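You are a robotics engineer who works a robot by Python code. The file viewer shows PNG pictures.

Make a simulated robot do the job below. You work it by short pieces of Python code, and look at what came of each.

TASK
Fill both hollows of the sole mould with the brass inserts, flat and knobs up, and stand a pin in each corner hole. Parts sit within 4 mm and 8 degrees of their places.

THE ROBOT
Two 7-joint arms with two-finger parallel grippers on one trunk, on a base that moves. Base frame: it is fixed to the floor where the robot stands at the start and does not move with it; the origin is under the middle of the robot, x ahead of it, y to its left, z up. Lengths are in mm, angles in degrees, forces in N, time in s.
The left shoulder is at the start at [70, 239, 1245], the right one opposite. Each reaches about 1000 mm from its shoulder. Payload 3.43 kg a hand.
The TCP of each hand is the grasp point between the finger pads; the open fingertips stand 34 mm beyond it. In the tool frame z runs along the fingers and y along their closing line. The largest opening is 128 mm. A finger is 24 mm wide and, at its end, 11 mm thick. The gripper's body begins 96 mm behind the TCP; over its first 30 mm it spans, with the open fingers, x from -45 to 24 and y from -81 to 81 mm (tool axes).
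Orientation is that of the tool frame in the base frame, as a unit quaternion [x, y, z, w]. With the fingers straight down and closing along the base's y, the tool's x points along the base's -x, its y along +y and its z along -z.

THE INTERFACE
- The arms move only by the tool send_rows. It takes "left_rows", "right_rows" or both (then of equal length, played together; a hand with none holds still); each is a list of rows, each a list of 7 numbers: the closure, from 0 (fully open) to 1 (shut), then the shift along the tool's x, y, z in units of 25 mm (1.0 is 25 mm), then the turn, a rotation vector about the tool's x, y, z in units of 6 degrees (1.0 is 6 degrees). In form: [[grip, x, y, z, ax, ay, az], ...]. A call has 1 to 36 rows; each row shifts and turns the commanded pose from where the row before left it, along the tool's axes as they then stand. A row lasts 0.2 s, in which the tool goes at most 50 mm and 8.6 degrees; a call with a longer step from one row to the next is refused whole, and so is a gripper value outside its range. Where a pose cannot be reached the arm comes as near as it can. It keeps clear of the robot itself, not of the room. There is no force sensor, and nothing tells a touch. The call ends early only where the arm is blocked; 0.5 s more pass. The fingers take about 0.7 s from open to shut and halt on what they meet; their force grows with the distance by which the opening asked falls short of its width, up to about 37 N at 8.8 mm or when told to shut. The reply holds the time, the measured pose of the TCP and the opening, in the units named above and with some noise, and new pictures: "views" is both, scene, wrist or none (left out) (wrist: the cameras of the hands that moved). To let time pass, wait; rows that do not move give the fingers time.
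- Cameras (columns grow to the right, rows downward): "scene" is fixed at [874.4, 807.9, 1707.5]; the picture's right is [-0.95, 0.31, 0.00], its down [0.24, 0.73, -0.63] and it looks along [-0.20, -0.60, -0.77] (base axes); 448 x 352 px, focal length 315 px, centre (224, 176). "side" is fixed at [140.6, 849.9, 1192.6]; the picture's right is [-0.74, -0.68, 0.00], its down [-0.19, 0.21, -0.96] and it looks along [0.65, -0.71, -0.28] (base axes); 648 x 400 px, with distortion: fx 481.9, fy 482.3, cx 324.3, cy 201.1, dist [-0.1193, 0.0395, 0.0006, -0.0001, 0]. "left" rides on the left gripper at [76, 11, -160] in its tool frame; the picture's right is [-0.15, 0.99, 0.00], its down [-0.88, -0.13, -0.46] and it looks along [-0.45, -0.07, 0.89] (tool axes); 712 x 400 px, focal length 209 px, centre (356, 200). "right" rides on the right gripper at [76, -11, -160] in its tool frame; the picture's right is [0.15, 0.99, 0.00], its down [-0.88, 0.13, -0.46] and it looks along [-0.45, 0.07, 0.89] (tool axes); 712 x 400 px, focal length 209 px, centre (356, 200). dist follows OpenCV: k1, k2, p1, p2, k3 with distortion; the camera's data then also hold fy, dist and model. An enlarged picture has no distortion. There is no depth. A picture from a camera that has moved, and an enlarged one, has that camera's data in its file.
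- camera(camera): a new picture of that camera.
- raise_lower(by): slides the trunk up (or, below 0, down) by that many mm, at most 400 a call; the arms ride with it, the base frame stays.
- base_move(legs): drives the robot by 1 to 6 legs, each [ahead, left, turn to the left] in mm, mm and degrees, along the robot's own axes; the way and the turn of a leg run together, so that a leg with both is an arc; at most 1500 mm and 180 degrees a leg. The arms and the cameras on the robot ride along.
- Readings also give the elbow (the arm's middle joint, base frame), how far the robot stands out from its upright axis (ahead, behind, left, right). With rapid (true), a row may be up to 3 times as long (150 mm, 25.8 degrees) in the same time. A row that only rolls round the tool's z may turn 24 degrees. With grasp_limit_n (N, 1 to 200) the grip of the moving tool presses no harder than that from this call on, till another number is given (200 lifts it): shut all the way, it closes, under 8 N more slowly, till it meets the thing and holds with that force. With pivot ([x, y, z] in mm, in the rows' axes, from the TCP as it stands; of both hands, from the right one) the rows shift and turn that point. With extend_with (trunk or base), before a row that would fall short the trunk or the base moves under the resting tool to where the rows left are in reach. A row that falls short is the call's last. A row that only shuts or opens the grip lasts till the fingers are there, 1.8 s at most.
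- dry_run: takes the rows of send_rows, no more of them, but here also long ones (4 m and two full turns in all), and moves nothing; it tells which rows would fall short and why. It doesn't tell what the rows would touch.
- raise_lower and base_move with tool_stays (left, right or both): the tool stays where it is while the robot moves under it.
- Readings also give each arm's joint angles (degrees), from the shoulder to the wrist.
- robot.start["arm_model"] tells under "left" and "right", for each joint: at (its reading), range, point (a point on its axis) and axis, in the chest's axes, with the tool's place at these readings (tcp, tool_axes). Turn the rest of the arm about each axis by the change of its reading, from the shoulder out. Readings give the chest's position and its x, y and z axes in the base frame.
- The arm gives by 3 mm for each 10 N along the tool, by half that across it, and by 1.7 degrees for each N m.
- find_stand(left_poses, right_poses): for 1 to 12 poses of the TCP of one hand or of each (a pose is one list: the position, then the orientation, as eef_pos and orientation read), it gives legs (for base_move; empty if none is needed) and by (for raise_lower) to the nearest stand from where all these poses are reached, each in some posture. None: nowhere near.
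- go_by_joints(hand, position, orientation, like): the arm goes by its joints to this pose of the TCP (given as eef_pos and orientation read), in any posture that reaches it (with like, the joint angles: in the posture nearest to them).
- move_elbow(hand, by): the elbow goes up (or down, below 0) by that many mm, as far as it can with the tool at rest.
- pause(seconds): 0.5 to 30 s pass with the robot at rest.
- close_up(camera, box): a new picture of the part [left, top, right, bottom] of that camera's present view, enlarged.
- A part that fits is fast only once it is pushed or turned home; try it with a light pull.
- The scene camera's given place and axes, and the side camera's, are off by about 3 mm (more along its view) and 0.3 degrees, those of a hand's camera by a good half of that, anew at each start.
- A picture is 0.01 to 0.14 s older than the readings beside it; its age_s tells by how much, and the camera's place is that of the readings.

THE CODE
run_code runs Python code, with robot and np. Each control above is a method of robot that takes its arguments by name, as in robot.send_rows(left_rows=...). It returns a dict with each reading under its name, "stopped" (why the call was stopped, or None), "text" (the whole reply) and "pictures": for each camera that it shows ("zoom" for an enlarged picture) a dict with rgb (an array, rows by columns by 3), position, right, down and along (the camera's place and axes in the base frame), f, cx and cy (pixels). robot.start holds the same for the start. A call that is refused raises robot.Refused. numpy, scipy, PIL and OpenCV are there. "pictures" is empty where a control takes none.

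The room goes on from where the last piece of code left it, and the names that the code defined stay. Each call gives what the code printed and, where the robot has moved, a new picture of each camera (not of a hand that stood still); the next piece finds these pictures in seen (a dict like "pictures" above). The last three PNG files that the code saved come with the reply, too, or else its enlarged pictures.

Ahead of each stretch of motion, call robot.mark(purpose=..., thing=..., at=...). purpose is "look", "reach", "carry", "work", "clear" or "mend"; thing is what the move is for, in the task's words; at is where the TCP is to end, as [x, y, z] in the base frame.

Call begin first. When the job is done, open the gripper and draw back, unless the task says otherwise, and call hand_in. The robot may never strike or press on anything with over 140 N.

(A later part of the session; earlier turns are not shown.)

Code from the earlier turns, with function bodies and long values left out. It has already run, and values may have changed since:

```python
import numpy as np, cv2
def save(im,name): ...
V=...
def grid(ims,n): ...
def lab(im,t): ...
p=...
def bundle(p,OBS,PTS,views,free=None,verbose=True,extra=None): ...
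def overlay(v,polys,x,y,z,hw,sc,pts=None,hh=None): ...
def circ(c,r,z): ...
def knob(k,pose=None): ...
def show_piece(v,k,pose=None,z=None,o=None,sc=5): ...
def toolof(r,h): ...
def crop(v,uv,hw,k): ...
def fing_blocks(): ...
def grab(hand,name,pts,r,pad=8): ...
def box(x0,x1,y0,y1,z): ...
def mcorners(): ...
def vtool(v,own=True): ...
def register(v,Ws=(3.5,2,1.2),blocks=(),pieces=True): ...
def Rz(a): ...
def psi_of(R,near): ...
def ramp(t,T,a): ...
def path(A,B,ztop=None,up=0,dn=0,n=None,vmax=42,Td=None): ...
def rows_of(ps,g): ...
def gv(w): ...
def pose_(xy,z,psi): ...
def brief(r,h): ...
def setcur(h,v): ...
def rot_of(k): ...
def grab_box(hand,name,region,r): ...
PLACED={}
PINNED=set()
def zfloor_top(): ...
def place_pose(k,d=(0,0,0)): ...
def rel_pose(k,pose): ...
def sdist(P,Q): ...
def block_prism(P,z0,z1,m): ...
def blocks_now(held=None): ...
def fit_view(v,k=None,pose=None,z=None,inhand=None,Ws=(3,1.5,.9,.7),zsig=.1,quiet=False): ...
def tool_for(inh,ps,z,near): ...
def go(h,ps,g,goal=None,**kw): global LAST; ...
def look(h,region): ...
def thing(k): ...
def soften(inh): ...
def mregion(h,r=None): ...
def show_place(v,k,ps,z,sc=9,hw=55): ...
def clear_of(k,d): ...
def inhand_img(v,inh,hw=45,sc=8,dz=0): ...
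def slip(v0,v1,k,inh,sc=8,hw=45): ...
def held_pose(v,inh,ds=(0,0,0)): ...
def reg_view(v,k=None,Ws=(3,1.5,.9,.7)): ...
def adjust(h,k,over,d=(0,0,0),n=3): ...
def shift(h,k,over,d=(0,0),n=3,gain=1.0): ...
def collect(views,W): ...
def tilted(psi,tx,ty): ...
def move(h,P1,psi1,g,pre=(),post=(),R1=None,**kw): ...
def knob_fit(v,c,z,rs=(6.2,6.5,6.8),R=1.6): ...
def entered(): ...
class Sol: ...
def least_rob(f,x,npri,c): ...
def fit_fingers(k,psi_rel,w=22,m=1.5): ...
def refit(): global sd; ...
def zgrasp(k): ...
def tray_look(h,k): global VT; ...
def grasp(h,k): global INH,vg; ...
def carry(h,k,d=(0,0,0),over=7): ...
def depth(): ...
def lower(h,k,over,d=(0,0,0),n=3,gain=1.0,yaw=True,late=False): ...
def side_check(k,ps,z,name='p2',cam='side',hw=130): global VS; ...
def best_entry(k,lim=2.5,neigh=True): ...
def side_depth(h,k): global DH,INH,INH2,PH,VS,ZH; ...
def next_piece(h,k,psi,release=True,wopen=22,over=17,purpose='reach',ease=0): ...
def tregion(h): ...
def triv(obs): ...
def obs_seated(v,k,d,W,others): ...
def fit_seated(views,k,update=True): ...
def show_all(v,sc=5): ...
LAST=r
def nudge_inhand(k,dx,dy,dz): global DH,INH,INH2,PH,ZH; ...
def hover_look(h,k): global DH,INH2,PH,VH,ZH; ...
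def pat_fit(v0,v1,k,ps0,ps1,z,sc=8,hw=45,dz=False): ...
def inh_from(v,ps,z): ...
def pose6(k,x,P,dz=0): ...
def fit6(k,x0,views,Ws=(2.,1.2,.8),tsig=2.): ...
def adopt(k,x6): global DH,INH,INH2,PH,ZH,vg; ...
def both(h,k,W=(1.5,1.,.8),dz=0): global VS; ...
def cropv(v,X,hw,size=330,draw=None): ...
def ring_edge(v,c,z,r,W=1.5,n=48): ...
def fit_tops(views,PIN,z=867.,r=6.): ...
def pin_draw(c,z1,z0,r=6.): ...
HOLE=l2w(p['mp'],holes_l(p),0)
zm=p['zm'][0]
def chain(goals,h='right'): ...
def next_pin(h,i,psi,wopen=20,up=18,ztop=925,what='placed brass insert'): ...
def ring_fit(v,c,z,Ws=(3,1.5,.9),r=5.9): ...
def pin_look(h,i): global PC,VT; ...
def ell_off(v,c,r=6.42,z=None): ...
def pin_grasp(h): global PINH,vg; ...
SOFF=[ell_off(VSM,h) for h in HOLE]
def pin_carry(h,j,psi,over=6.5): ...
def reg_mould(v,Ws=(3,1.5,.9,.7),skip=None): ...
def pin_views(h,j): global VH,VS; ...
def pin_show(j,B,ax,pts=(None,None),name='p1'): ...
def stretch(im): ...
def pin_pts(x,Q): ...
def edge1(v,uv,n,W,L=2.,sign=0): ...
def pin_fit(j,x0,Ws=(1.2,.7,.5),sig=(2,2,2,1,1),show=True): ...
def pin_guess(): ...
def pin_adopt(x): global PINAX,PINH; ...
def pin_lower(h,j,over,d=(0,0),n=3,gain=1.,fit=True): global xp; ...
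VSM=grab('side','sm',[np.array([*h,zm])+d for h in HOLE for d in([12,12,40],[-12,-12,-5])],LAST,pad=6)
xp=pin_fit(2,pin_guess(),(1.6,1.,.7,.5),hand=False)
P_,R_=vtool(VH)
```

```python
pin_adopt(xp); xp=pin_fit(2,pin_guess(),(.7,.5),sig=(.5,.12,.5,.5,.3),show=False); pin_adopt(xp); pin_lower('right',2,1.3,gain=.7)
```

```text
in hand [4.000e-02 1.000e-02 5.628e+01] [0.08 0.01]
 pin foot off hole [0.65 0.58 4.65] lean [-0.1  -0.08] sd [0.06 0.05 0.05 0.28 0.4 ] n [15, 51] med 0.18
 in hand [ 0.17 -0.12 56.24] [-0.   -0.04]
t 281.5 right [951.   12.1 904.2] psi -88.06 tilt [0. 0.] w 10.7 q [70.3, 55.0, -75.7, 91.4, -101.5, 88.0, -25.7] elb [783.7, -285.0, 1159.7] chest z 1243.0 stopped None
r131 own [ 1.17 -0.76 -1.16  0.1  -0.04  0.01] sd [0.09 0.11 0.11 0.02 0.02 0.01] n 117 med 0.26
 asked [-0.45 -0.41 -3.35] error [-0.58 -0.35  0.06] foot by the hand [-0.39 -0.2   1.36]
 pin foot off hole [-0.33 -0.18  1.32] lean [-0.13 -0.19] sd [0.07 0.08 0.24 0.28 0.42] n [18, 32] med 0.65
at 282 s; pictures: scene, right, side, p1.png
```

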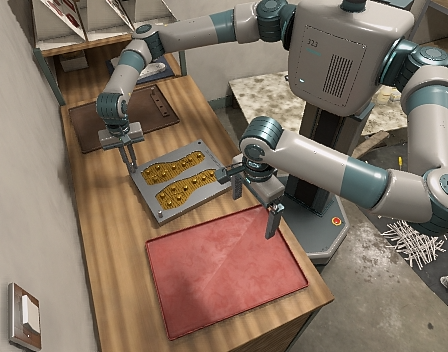

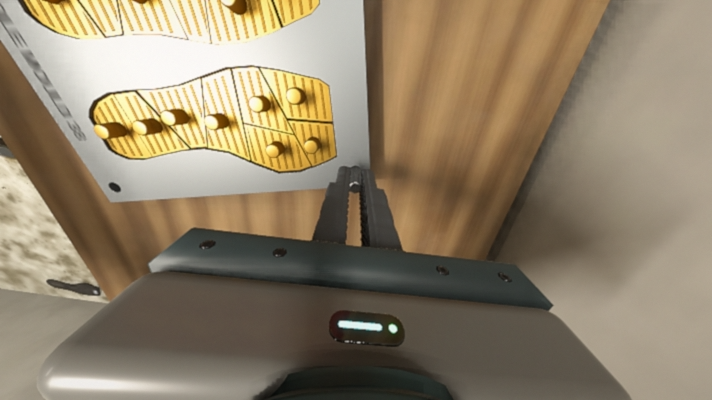

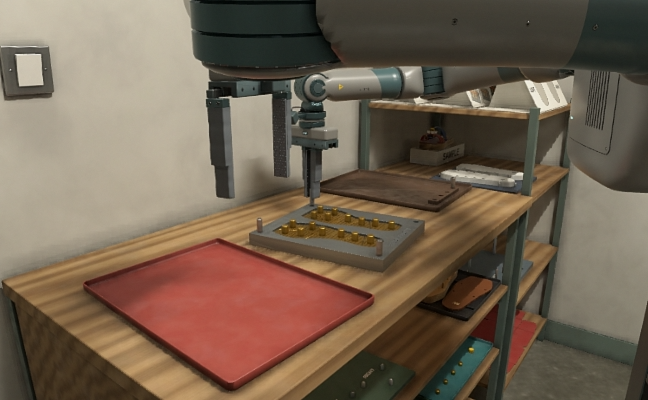

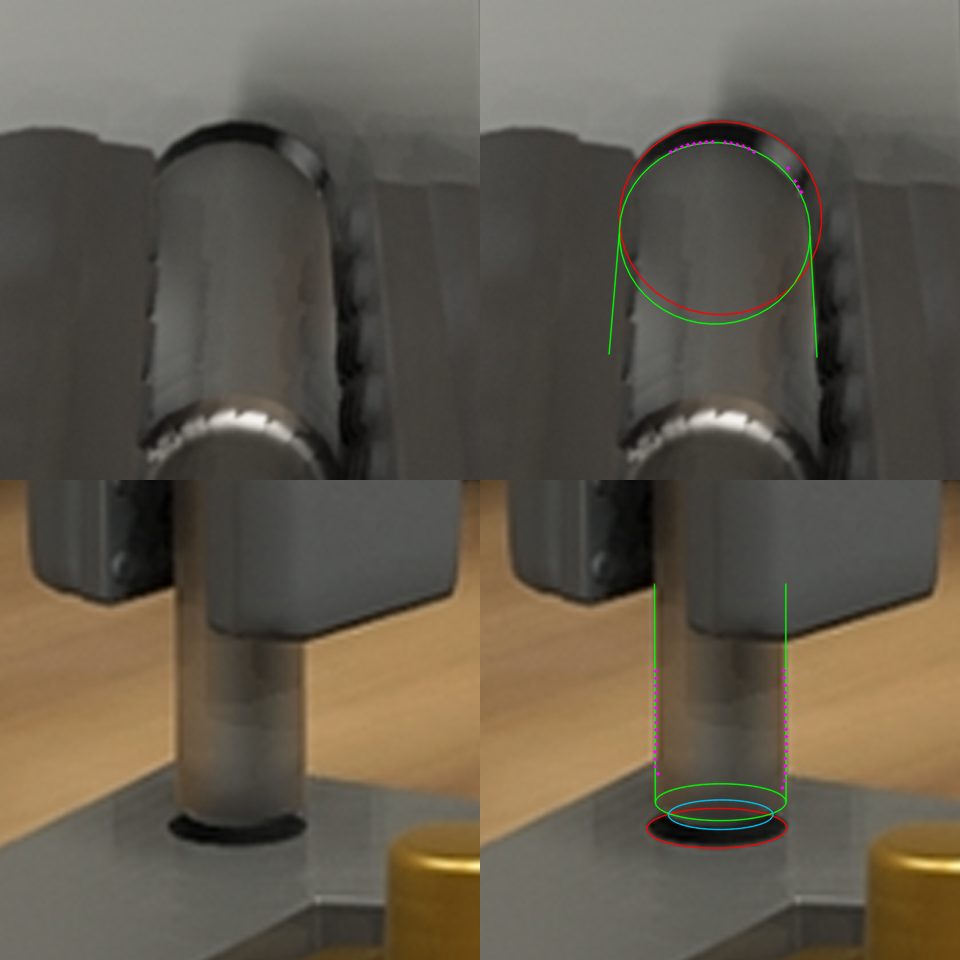

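```python
pin_lower('right',2,-2.8,gain=.6,n=3,fit=False)
if xp[2]-zm<-1.9: pin_lower('right',2,-14.8,n=4,fit=False)
```

```text
t 282.3 right [952.7  12.6 901.2] psi -88.06 tilt [0. 0.] w 10.7 q [70.0, 54.9, -75.7, 91.1, -101.6, 87.6, -25.9] elb [780.7, -284.7, 1160.7] chest z 1243.0 stopped None
r132 own [ 1.41 -2.09 -0.39  0.06  0.08 -0.  ] sd [0.09 0.1  0.11 0.02 0.02 0.01] n 116 med 0.27
 asked [ 0.23  0.12 -4.16] error [ 0.42 -0.35  0.91] foot by the hand [ 0.24 -0.4  -1.89]
at 282 s; pictures: scene, right, side, p1.png
```

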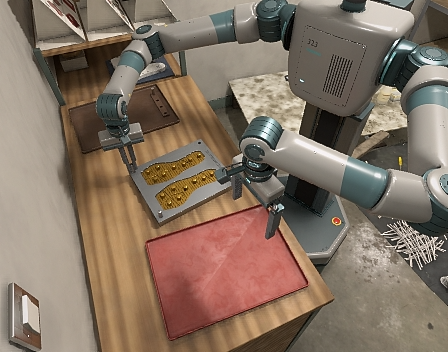

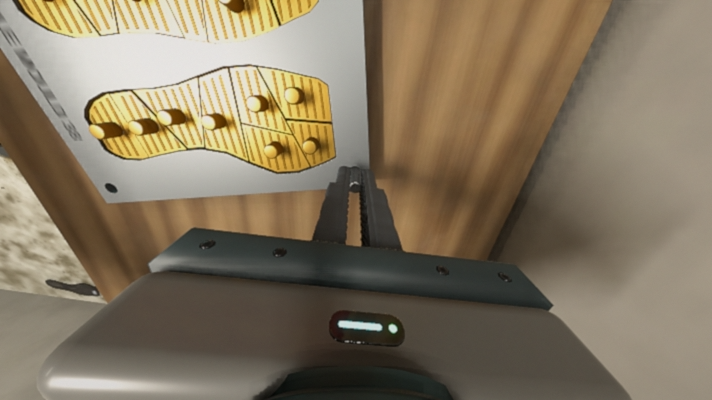

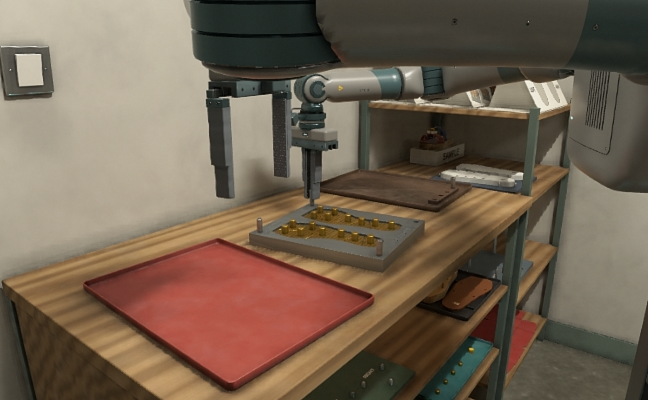

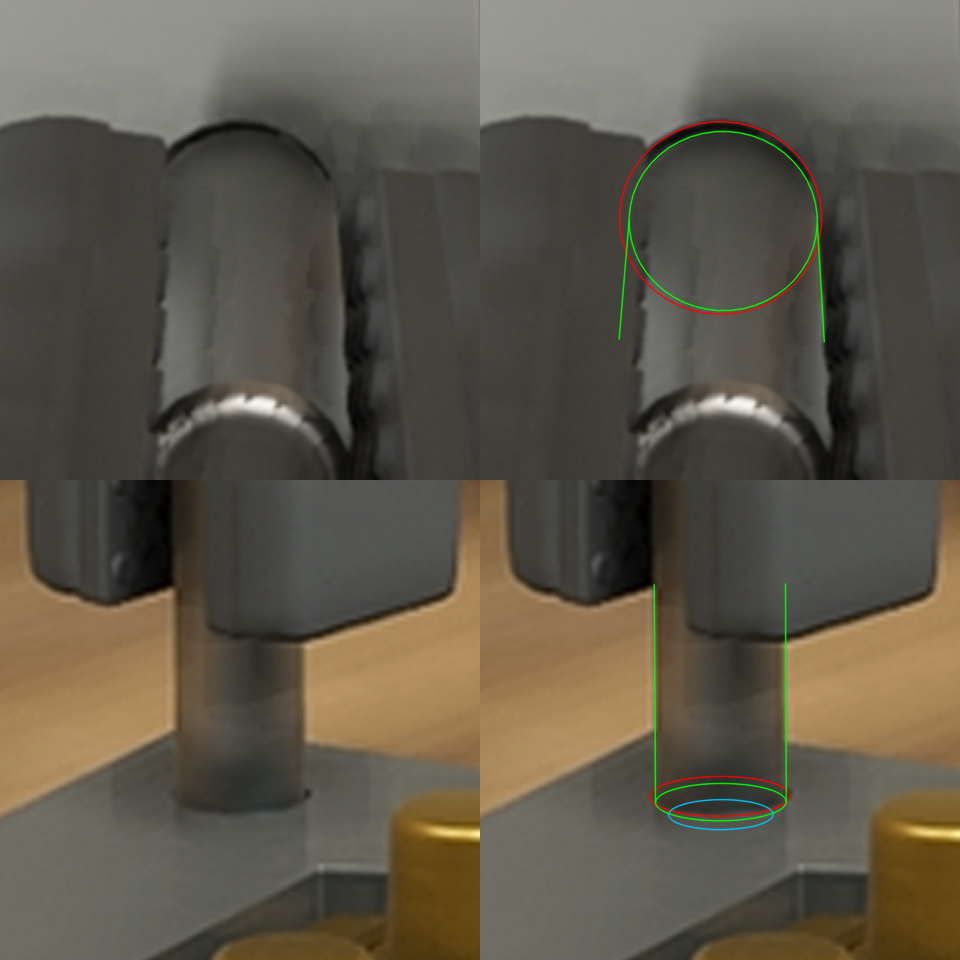

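```python
pin_lower('right',2,-14.5,gain=.7,n=4,fit=False)
```

```text
t 283.9 right [950.6  11.8 889.3] psi -88.06 tilt [0. 0.] w 10.7 q [69.0, 54.6, -76.0, 90.6, -102.3, 86.5, -26.0] elb [778.6, -283.3, 1157.0] chest z 1243.0 stopped None
r133 own [ 0.31 -2.12 -0.22  0.14 -0.05 -0.01] sd [0.09 0.13 0.11 0.03 0.02 0.01] n 106 med 0.25
 asked [ -0.16   0.28 -12.61] error [ 0.12 -0.17  0.54] foot by the hand [  0.29  -0.34 -13.96]
at 284 s; pictures: scene, right, side, p1.png
```

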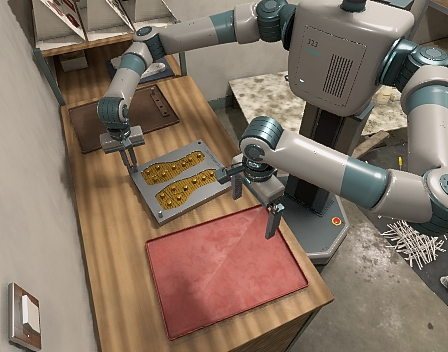

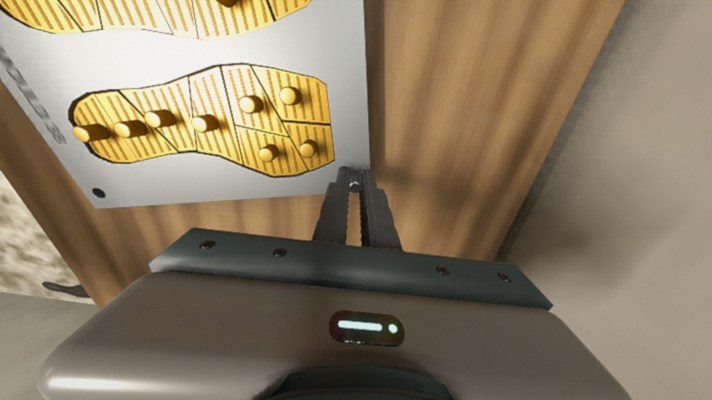

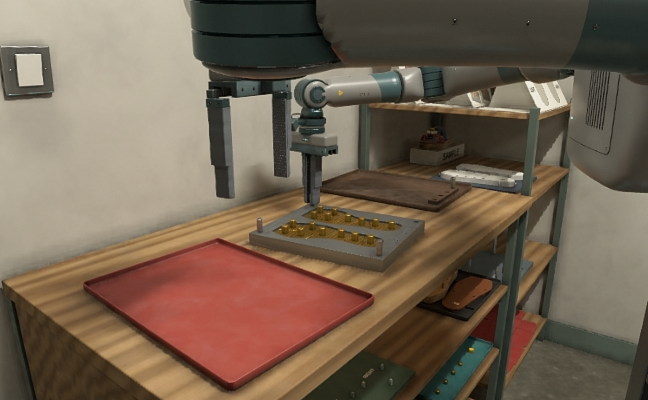

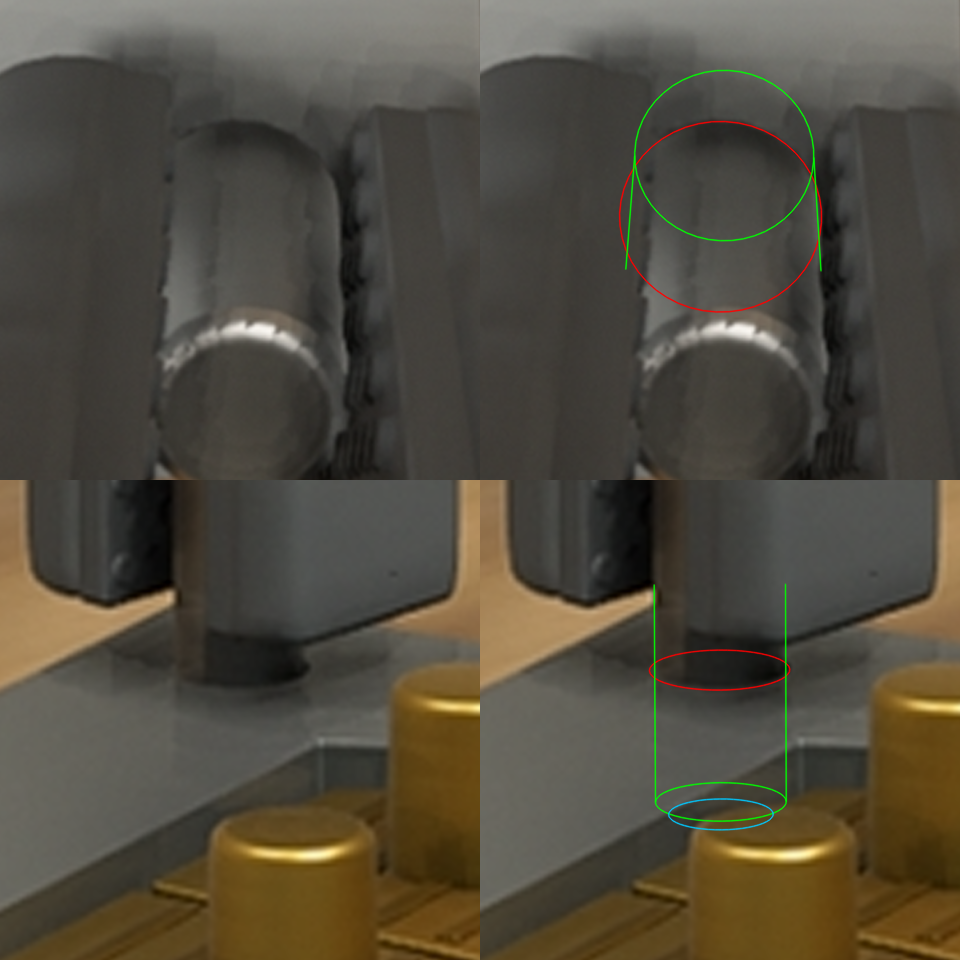

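```python
PINNED.add(2); V[VH.name]=VH
next_pin('right',3,-88,wopen=24,up=30,ztop=930,what='placed pin'); pin_look('right',3)
VSM=grab('side','sm',[np.array([*h,zm])+d for h in HOLE for d in([12,12,40],[-12,-12,-5])],LAST,pad=6); VSM.tools=[]; VSM.c=VSM.c+SOFF[1][:2]
save(np.hstack([cropv(VSM,np.array([*HOLE[j],zm+15]),25,450,[(circ(HOLE[j],6.4,zm),(255,0,0)),(circ(HOLE[j],6,zm-13.9+43.1),(0,255,0))]) for j in sorted(PINNED)]),'p2')
```

```text
t 284.8 right [950.5  13.3 888. ] psi -88.06 tilt [0. 0.] w 24.8 q [68.9, 54.6, -76.0, 90.5, -102.3, 86.4, -26.0] elb [778.1, -285.4, 1151.4] chest z 1243.0 stopped None
t 288.9 right [ 798.3 -439.6  889.1] psi -87.89 tilt [-0.32 -0.17] w 29.8 q [57.8, 109.1, -89.4, 105.1, -87.4, 58.6, -65.5] elb [527.9, -537.3, 1302.2] chest z 1242.4 stopped None
 tool [ 796.94 -440.59  890.73] pin [ 798.35 -443.06] vs plan [-0.98 -2.02] off axis [ 1.55 -2.47] 71 1.01 tilt [-0.32 -0.  ]
at 289 s; pictures: scene, right, side, p1.png, p2.png
```

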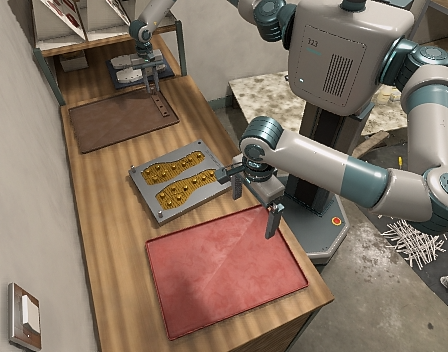

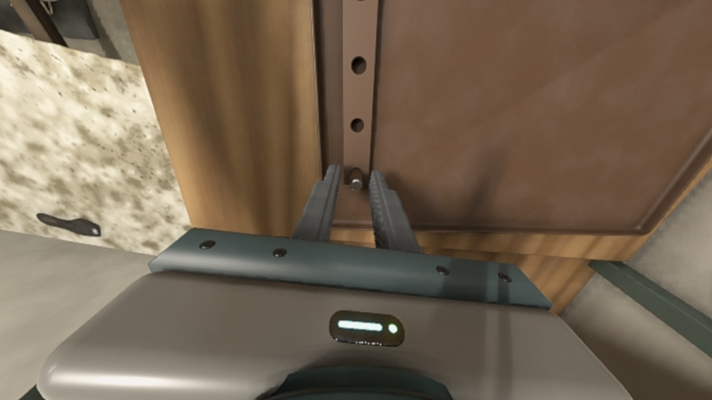

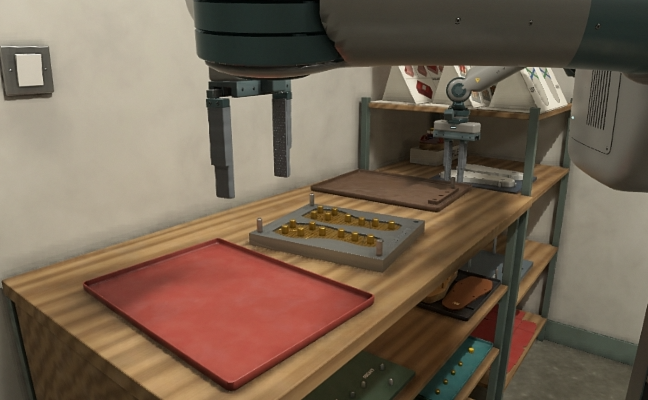

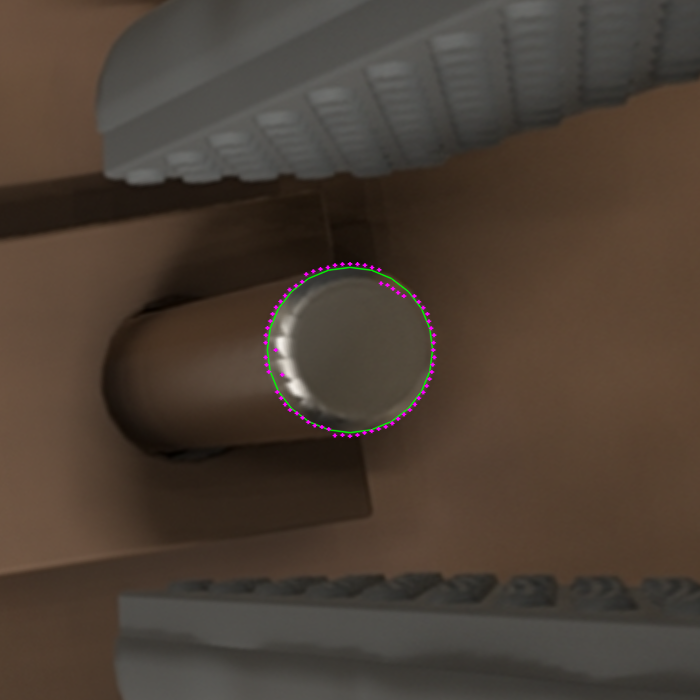

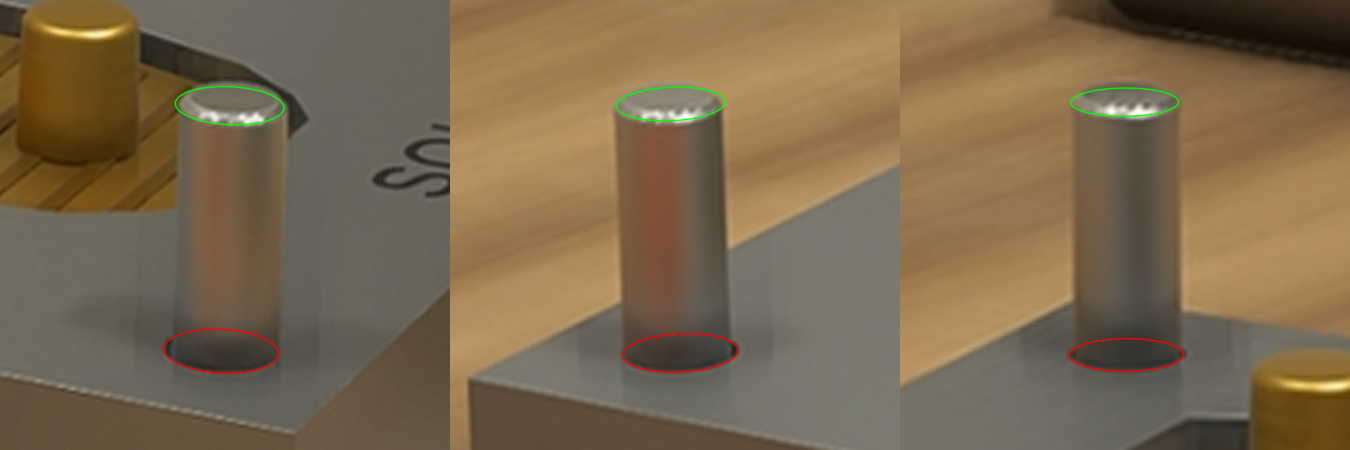

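```python
pin_grasp('right'); PINH=np.array([0,0,56.2]); PINAX=np.array([0,0,-1.])
pin_carry('right',3,-110,over=6); pin_views('right',3); print(pin_guess()[:3]-[*HOLE[3],zm]); xp=pin_fit(3,pin_guess(),(1.6,1.,.7,.5),hand=False); P_,R_=vtool(VH); print(R_.T@(xp[:3]-P_))
```

```text
t 290.4 right [ 798.9 -441.9  879.1] psi -88.06 tilt [-0.41  0.07] w 10.7 q [57.3, 108.2, -90.7, 103.9, -87.4, 56.9, -66.0] elb [530.6, -534.1, 1298.5] chest z 1242.3 stopped None
 bottom in tool [ 0.46  0.   55.81]
t 294.4 right [687.9 -53.2 908.6] psi -109.79 tilt [-0.16  0.03] w 10.7 q [59.1, 70.3, -76.0, 141.9, -108.3, 88.5, 31.6] elb [724.6, -386.8, 1166.9] chest z 1248.4 stopped None
r136 own [ 0.37 -0.05  0.29 -0.05 -0.17  0.02] sd [0.3  0.31 0.17 0.08 0.06 0.02] n 61 med 0.15
[0.82461482 1.11041696 6.41707528]
 pin foot off hole [1.13 1.91 7.28] lean [0.12 0.15] sd [0.09 0.16 0.09 0.34 0.61] n [0, 44] med 0.81
[8.52367814e-01 1.31991997e-02 5.53334133e+01]
at 294 s; pictures: scene, right, side, p1.png
```

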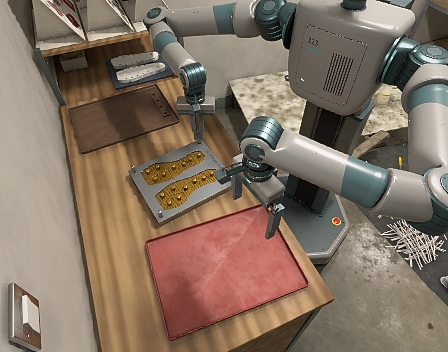

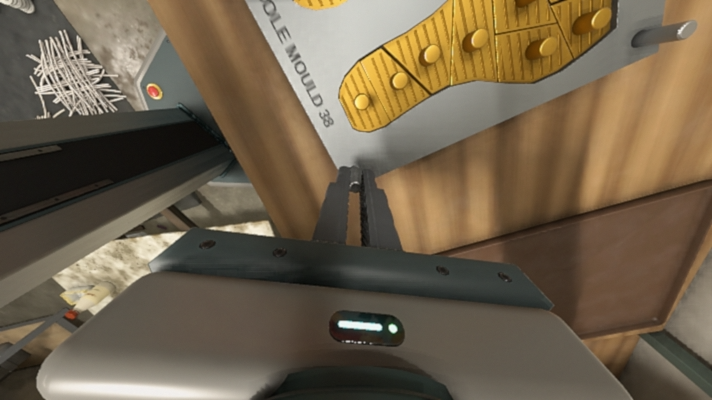

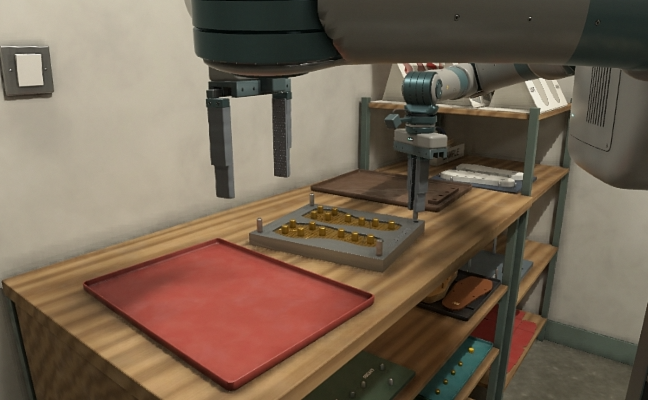

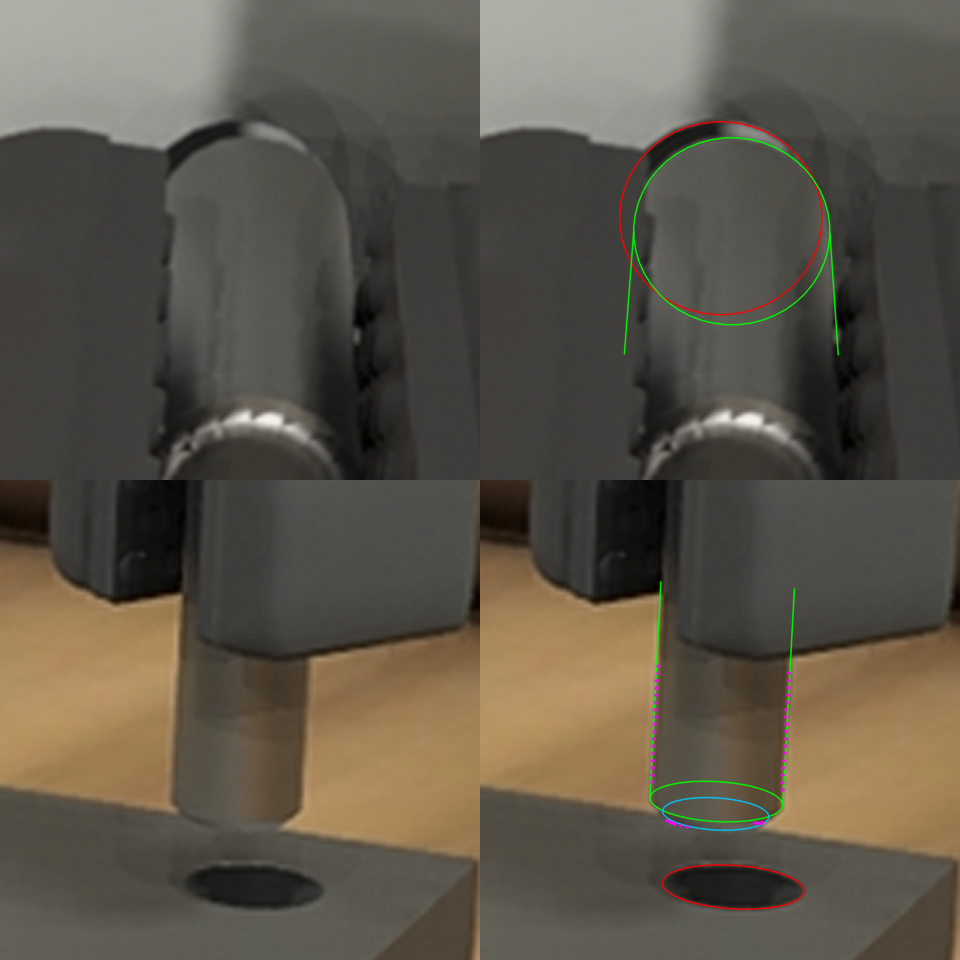

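```python
pin_adopt(xp); pin_lower('right',3,1.8,gain=.85)
```

```text
in hand [8.500e-01 1.000e-02 5.533e+01] [0.22 0.04]
t 295.3 right [687.7 -55.4 902.8] psi -109.79 tilt [-0.16  0.03] w 10.7 q [58.4, 70.4, -76.4, 141.8, -109.3, 87.9, 31.4] elb [721.9, -392.2, 1163.5] chest z 1248.4 stopped None
r137 own [-0.32 -1.08 -0.61 -0.01 -0.09 -0.08] sd [0.33 0.32 0.17 0.08 0.07 0.03] n 58 med 0.19
 asked [-0.96 -1.62 -5.48] error [-0.14  0.08 -0.22] foot by the hand [-0.    0.41  1.58]
 pin foot off hole [-0.02  0.46  1.52] lean [0.09 0.01] sd [0.05 0.08 0.21 0.27 0.41] n [19, 31] med 0.68
at 295 s; pictures: scene, right, side, p1.png
```

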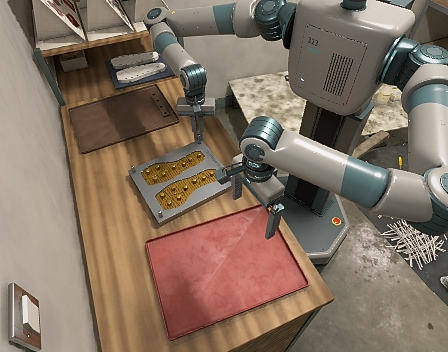

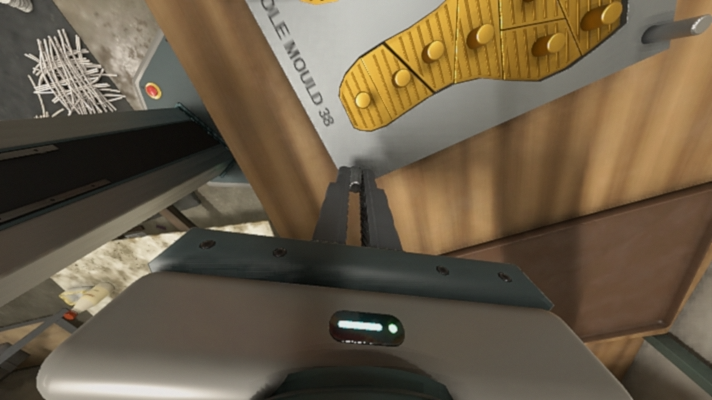

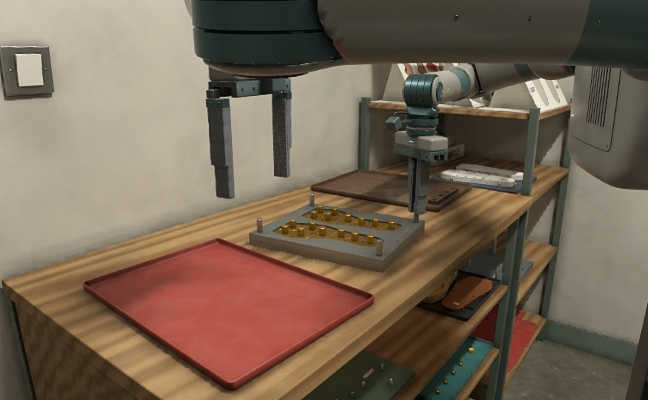

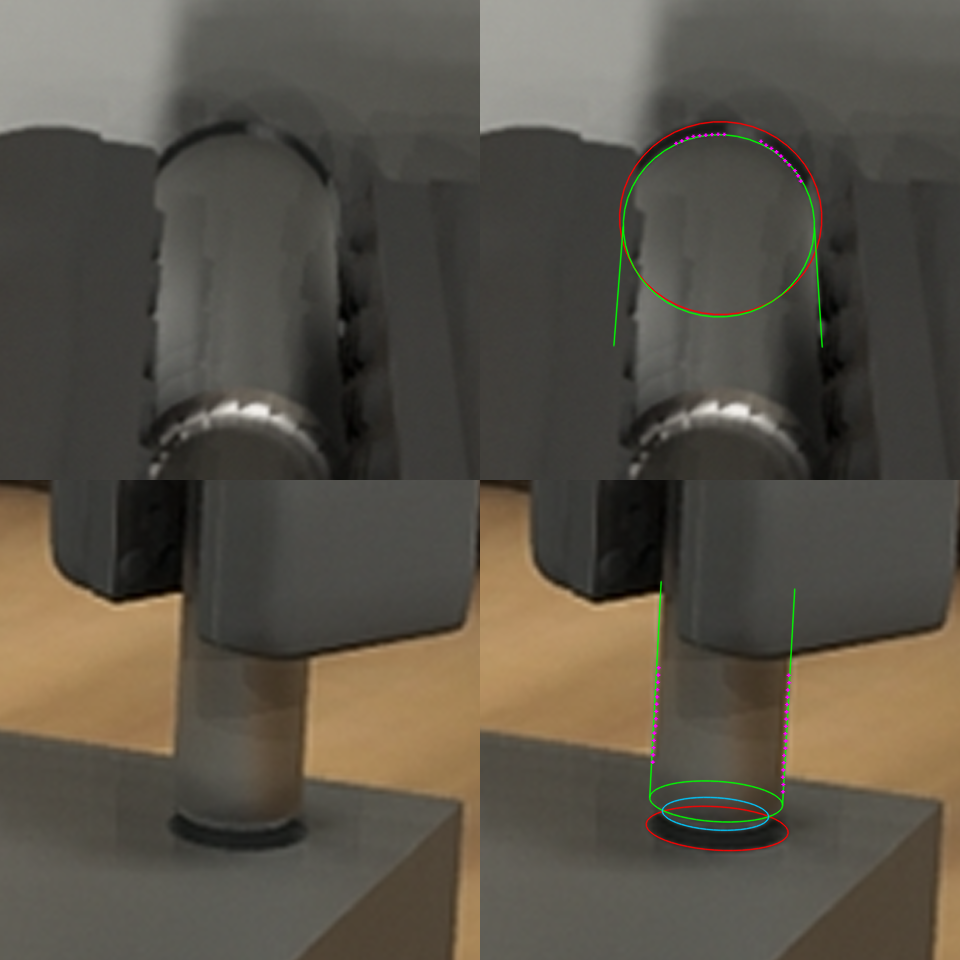

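```python
pin_lower('right',3,-3.0,gain=.8,n=3,fit=False)
if xp[2]-zm<-2.0: pin_lower('right',3,-14.7,gain=.8,n=4,fit=False)
```

```text
t 296.1 right [687.4 -55.2 898.9] psi -109.79 tilt [-0.16  0.03] w 10.7 q [57.8, 70.3, -76.6, 141.5, -110.0, 87.6, 31.4] elb [722.4, -393.2, 1162.3] chest z 1248.4 stopped None
r138 own [-0.1  -0.38 -1.03 -0.09 -0.19 -0.01] sd [0.33 0.32 0.17 0.08 0.07 0.03] n 58 med 0.15
 asked [ 0.   -0.33 -4.58] error [-0.18  0.41  0.22] foot by the hand [-0.15  0.44 -2.78]
t 297.1 right [688.2 -54.3 886.9] psi -109.79 tilt [0. 0.] w 10.7 q [56.5, 70.0, -77.2, 140.8, -111.8, 86.8, 31.2] elb [718.6, -394.6, 1158.3] chest z 1248.5 stopped None
r139 own [-0.65 -0.95 -1.15 -0.06 -0.11 -0.07] sd [0.3  0.29 0.15 0.08 0.07 0.03] n 56 med 0.16
 asked [  0.12  -0.35 -11.92] error [0.11 0.44 0.7 ] foot by the hand [  0.11   0.5  -14.  ]
at 297 s; pictures: scene, right, side, p1.png
```

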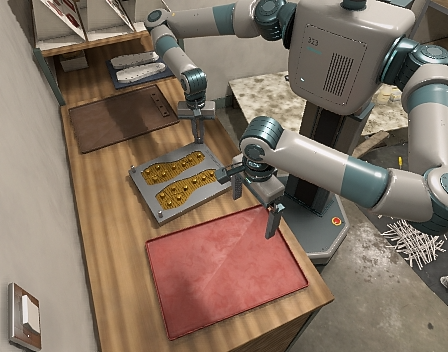

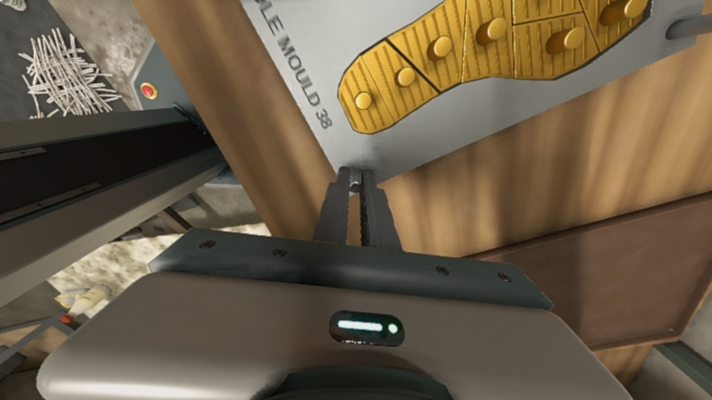

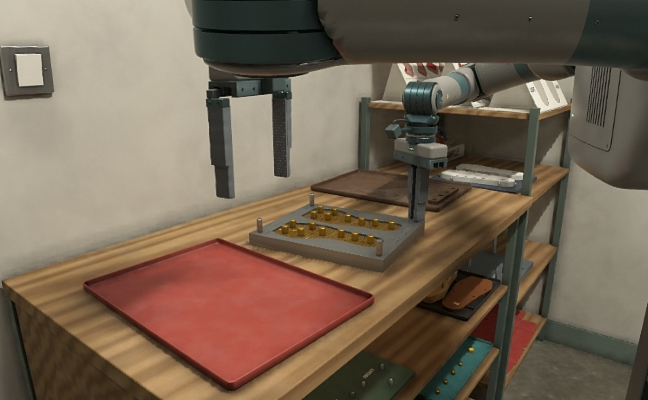

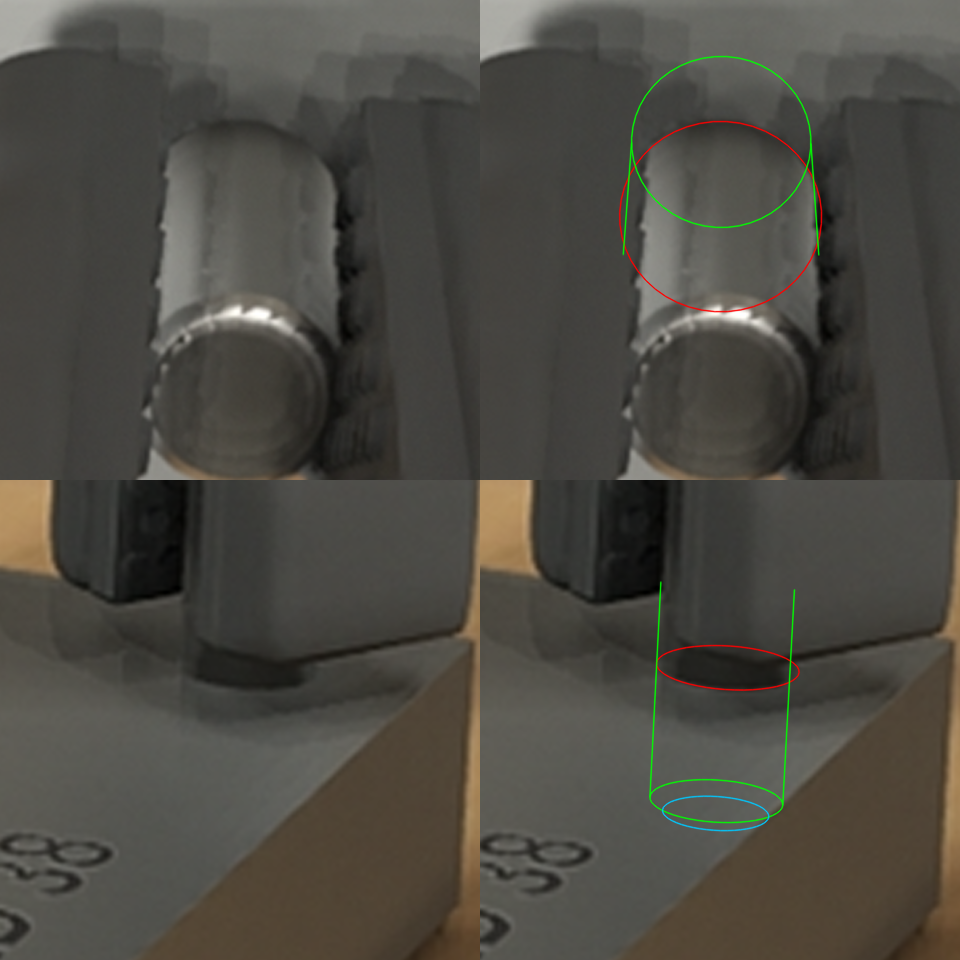

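```python
PINNED.add(3); V[VH.name]=VH
END=[735.,-85.,1030.]
robot.mark(purpose='clear',thing='placed pin',at=END)
go('right',[[gv(26),0,0,0,0,0,0]],None)
r=move('right',END,-110,lambda n:np.interp(np.arange(n),[1,n-2],[gv(26),0]),ztop=1030,up=35,dn=0)
```

```text
t 297.7 right [688.3 -55.6 884.3] psi -109.79 tilt [-0.16  0.03] w 25.8 q [56.3, 69.9, -77.3, 140.6, -112.1, 86.5, 31.1] elb [721.5, -390.6, 1155.7] chest z 1248.4 stopped None
t 299.6 right [ 736.7  -86.3 1029.1] psi -109.79 tilt [-0.23  0.12] w 128.0 q [73.3, 77.1, -66.8, 137.5, -87.5, 97.2, 20.8] elb [704.7, -420.3, 1222.3] chest z 1246.6 stopped None
at 300 s; pictures: scene, right, side
```

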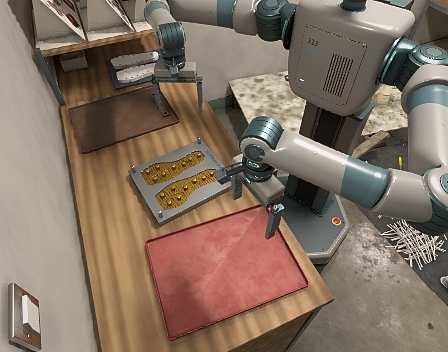

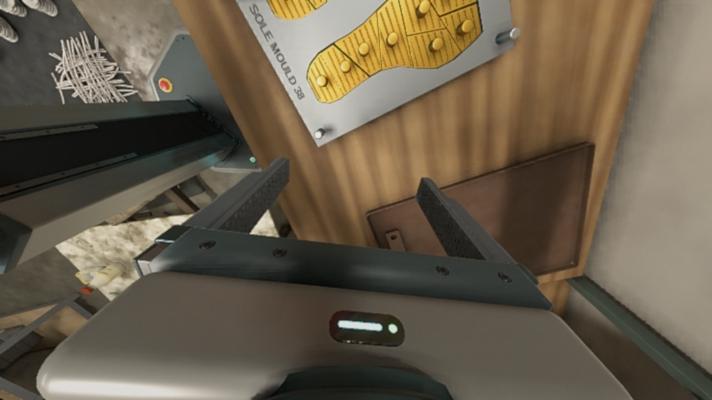

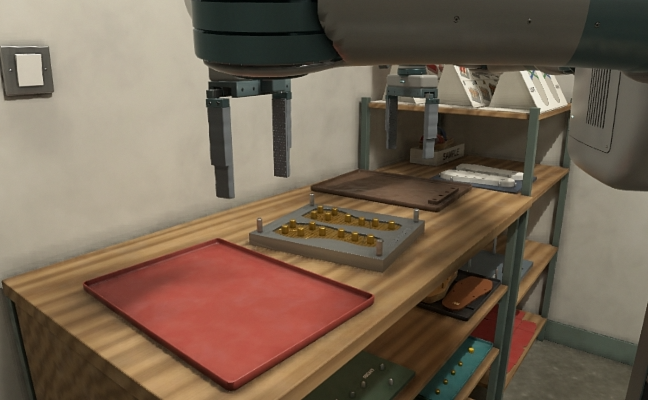

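```python
VSM=grab('side','sm',[np.array([*h,zm])+d for h in HOLE for d in([14,14,42],[-14,-14,-20])],LAST,pad=6); VSM.tools=[]; VSM.c=VSM.c+SOFF[1][:2]
VSC=grab('scene','sc',[np.array([*h,zm])+d for h in HOLE for d in([25,25,42],[-25,-25,-20])],LAST,pad=6); VSC.tools=[]
ims=[lab(cropv(VSM,np.array([*knob(k,place_pose(k,d)),zfloor_top()+7]),19,300,[(circ(knob(k,place_pose(k,d)),7,zfloor_top()+p['kh'][0]-.8),(0,255,0))]),k) for k,d in PLACED.items()]
ims+=[lab(cropv(VSM,np.array([*HOLE[j],zm+15]),24,300,[(circ(HOLE[j],6.4,zm),(255,0,0)),(circ(HOLE[j],6,zm-13.9+43.1),(0,255,0))]),'pin%d'%j) for j in range(4)]
save(grid(ims,5),'p1'); save(cv2.resize(VSM.im,None,fx=1.6,fy=1.6),'p2'); save(np.hstack([VSC.ortho(p['mp'][0],p['mp'][1],zfloor_top(),185,2.4,200),cv2.resize(show_all(VSC,3),(896,960))]),'p3')
print({k:np.round(v,1).tolist() for k,v in PLACED.items()},len(PLACED))
```

```text
{'G': [-0.6, -0.6, 0.3], 'D': [0.2, 0.7, 0.0], 'H': [-0.1, -0.6, -0.0], 'F': [-0.5, -0.6, -0.0], 'I': [0.0, 0.2, -0.1], 'B': [-0.5, -0.4, 0.3], 'C': [-0.9, -0.2, -0.1], 'E': [-0.6, 0.3, -0.0], 'A': [-0.2, 0.1, -0.2], 'K': [-1.3, -0.9, 0.1], 'N': [-0.5, 0.5, -0.1], 'J': [-0.4, 0.4, 0.0], 'O': [-0.2, -0.6, -0.1], 'P': [-1.1, -0.4, -0.1], 'M': [-0.0, 0.2, 0.1], 'L': [0.2, 0.2, -0.0]} 16
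at 300 s; pictures: p1.png, p2.png, p3.png
```

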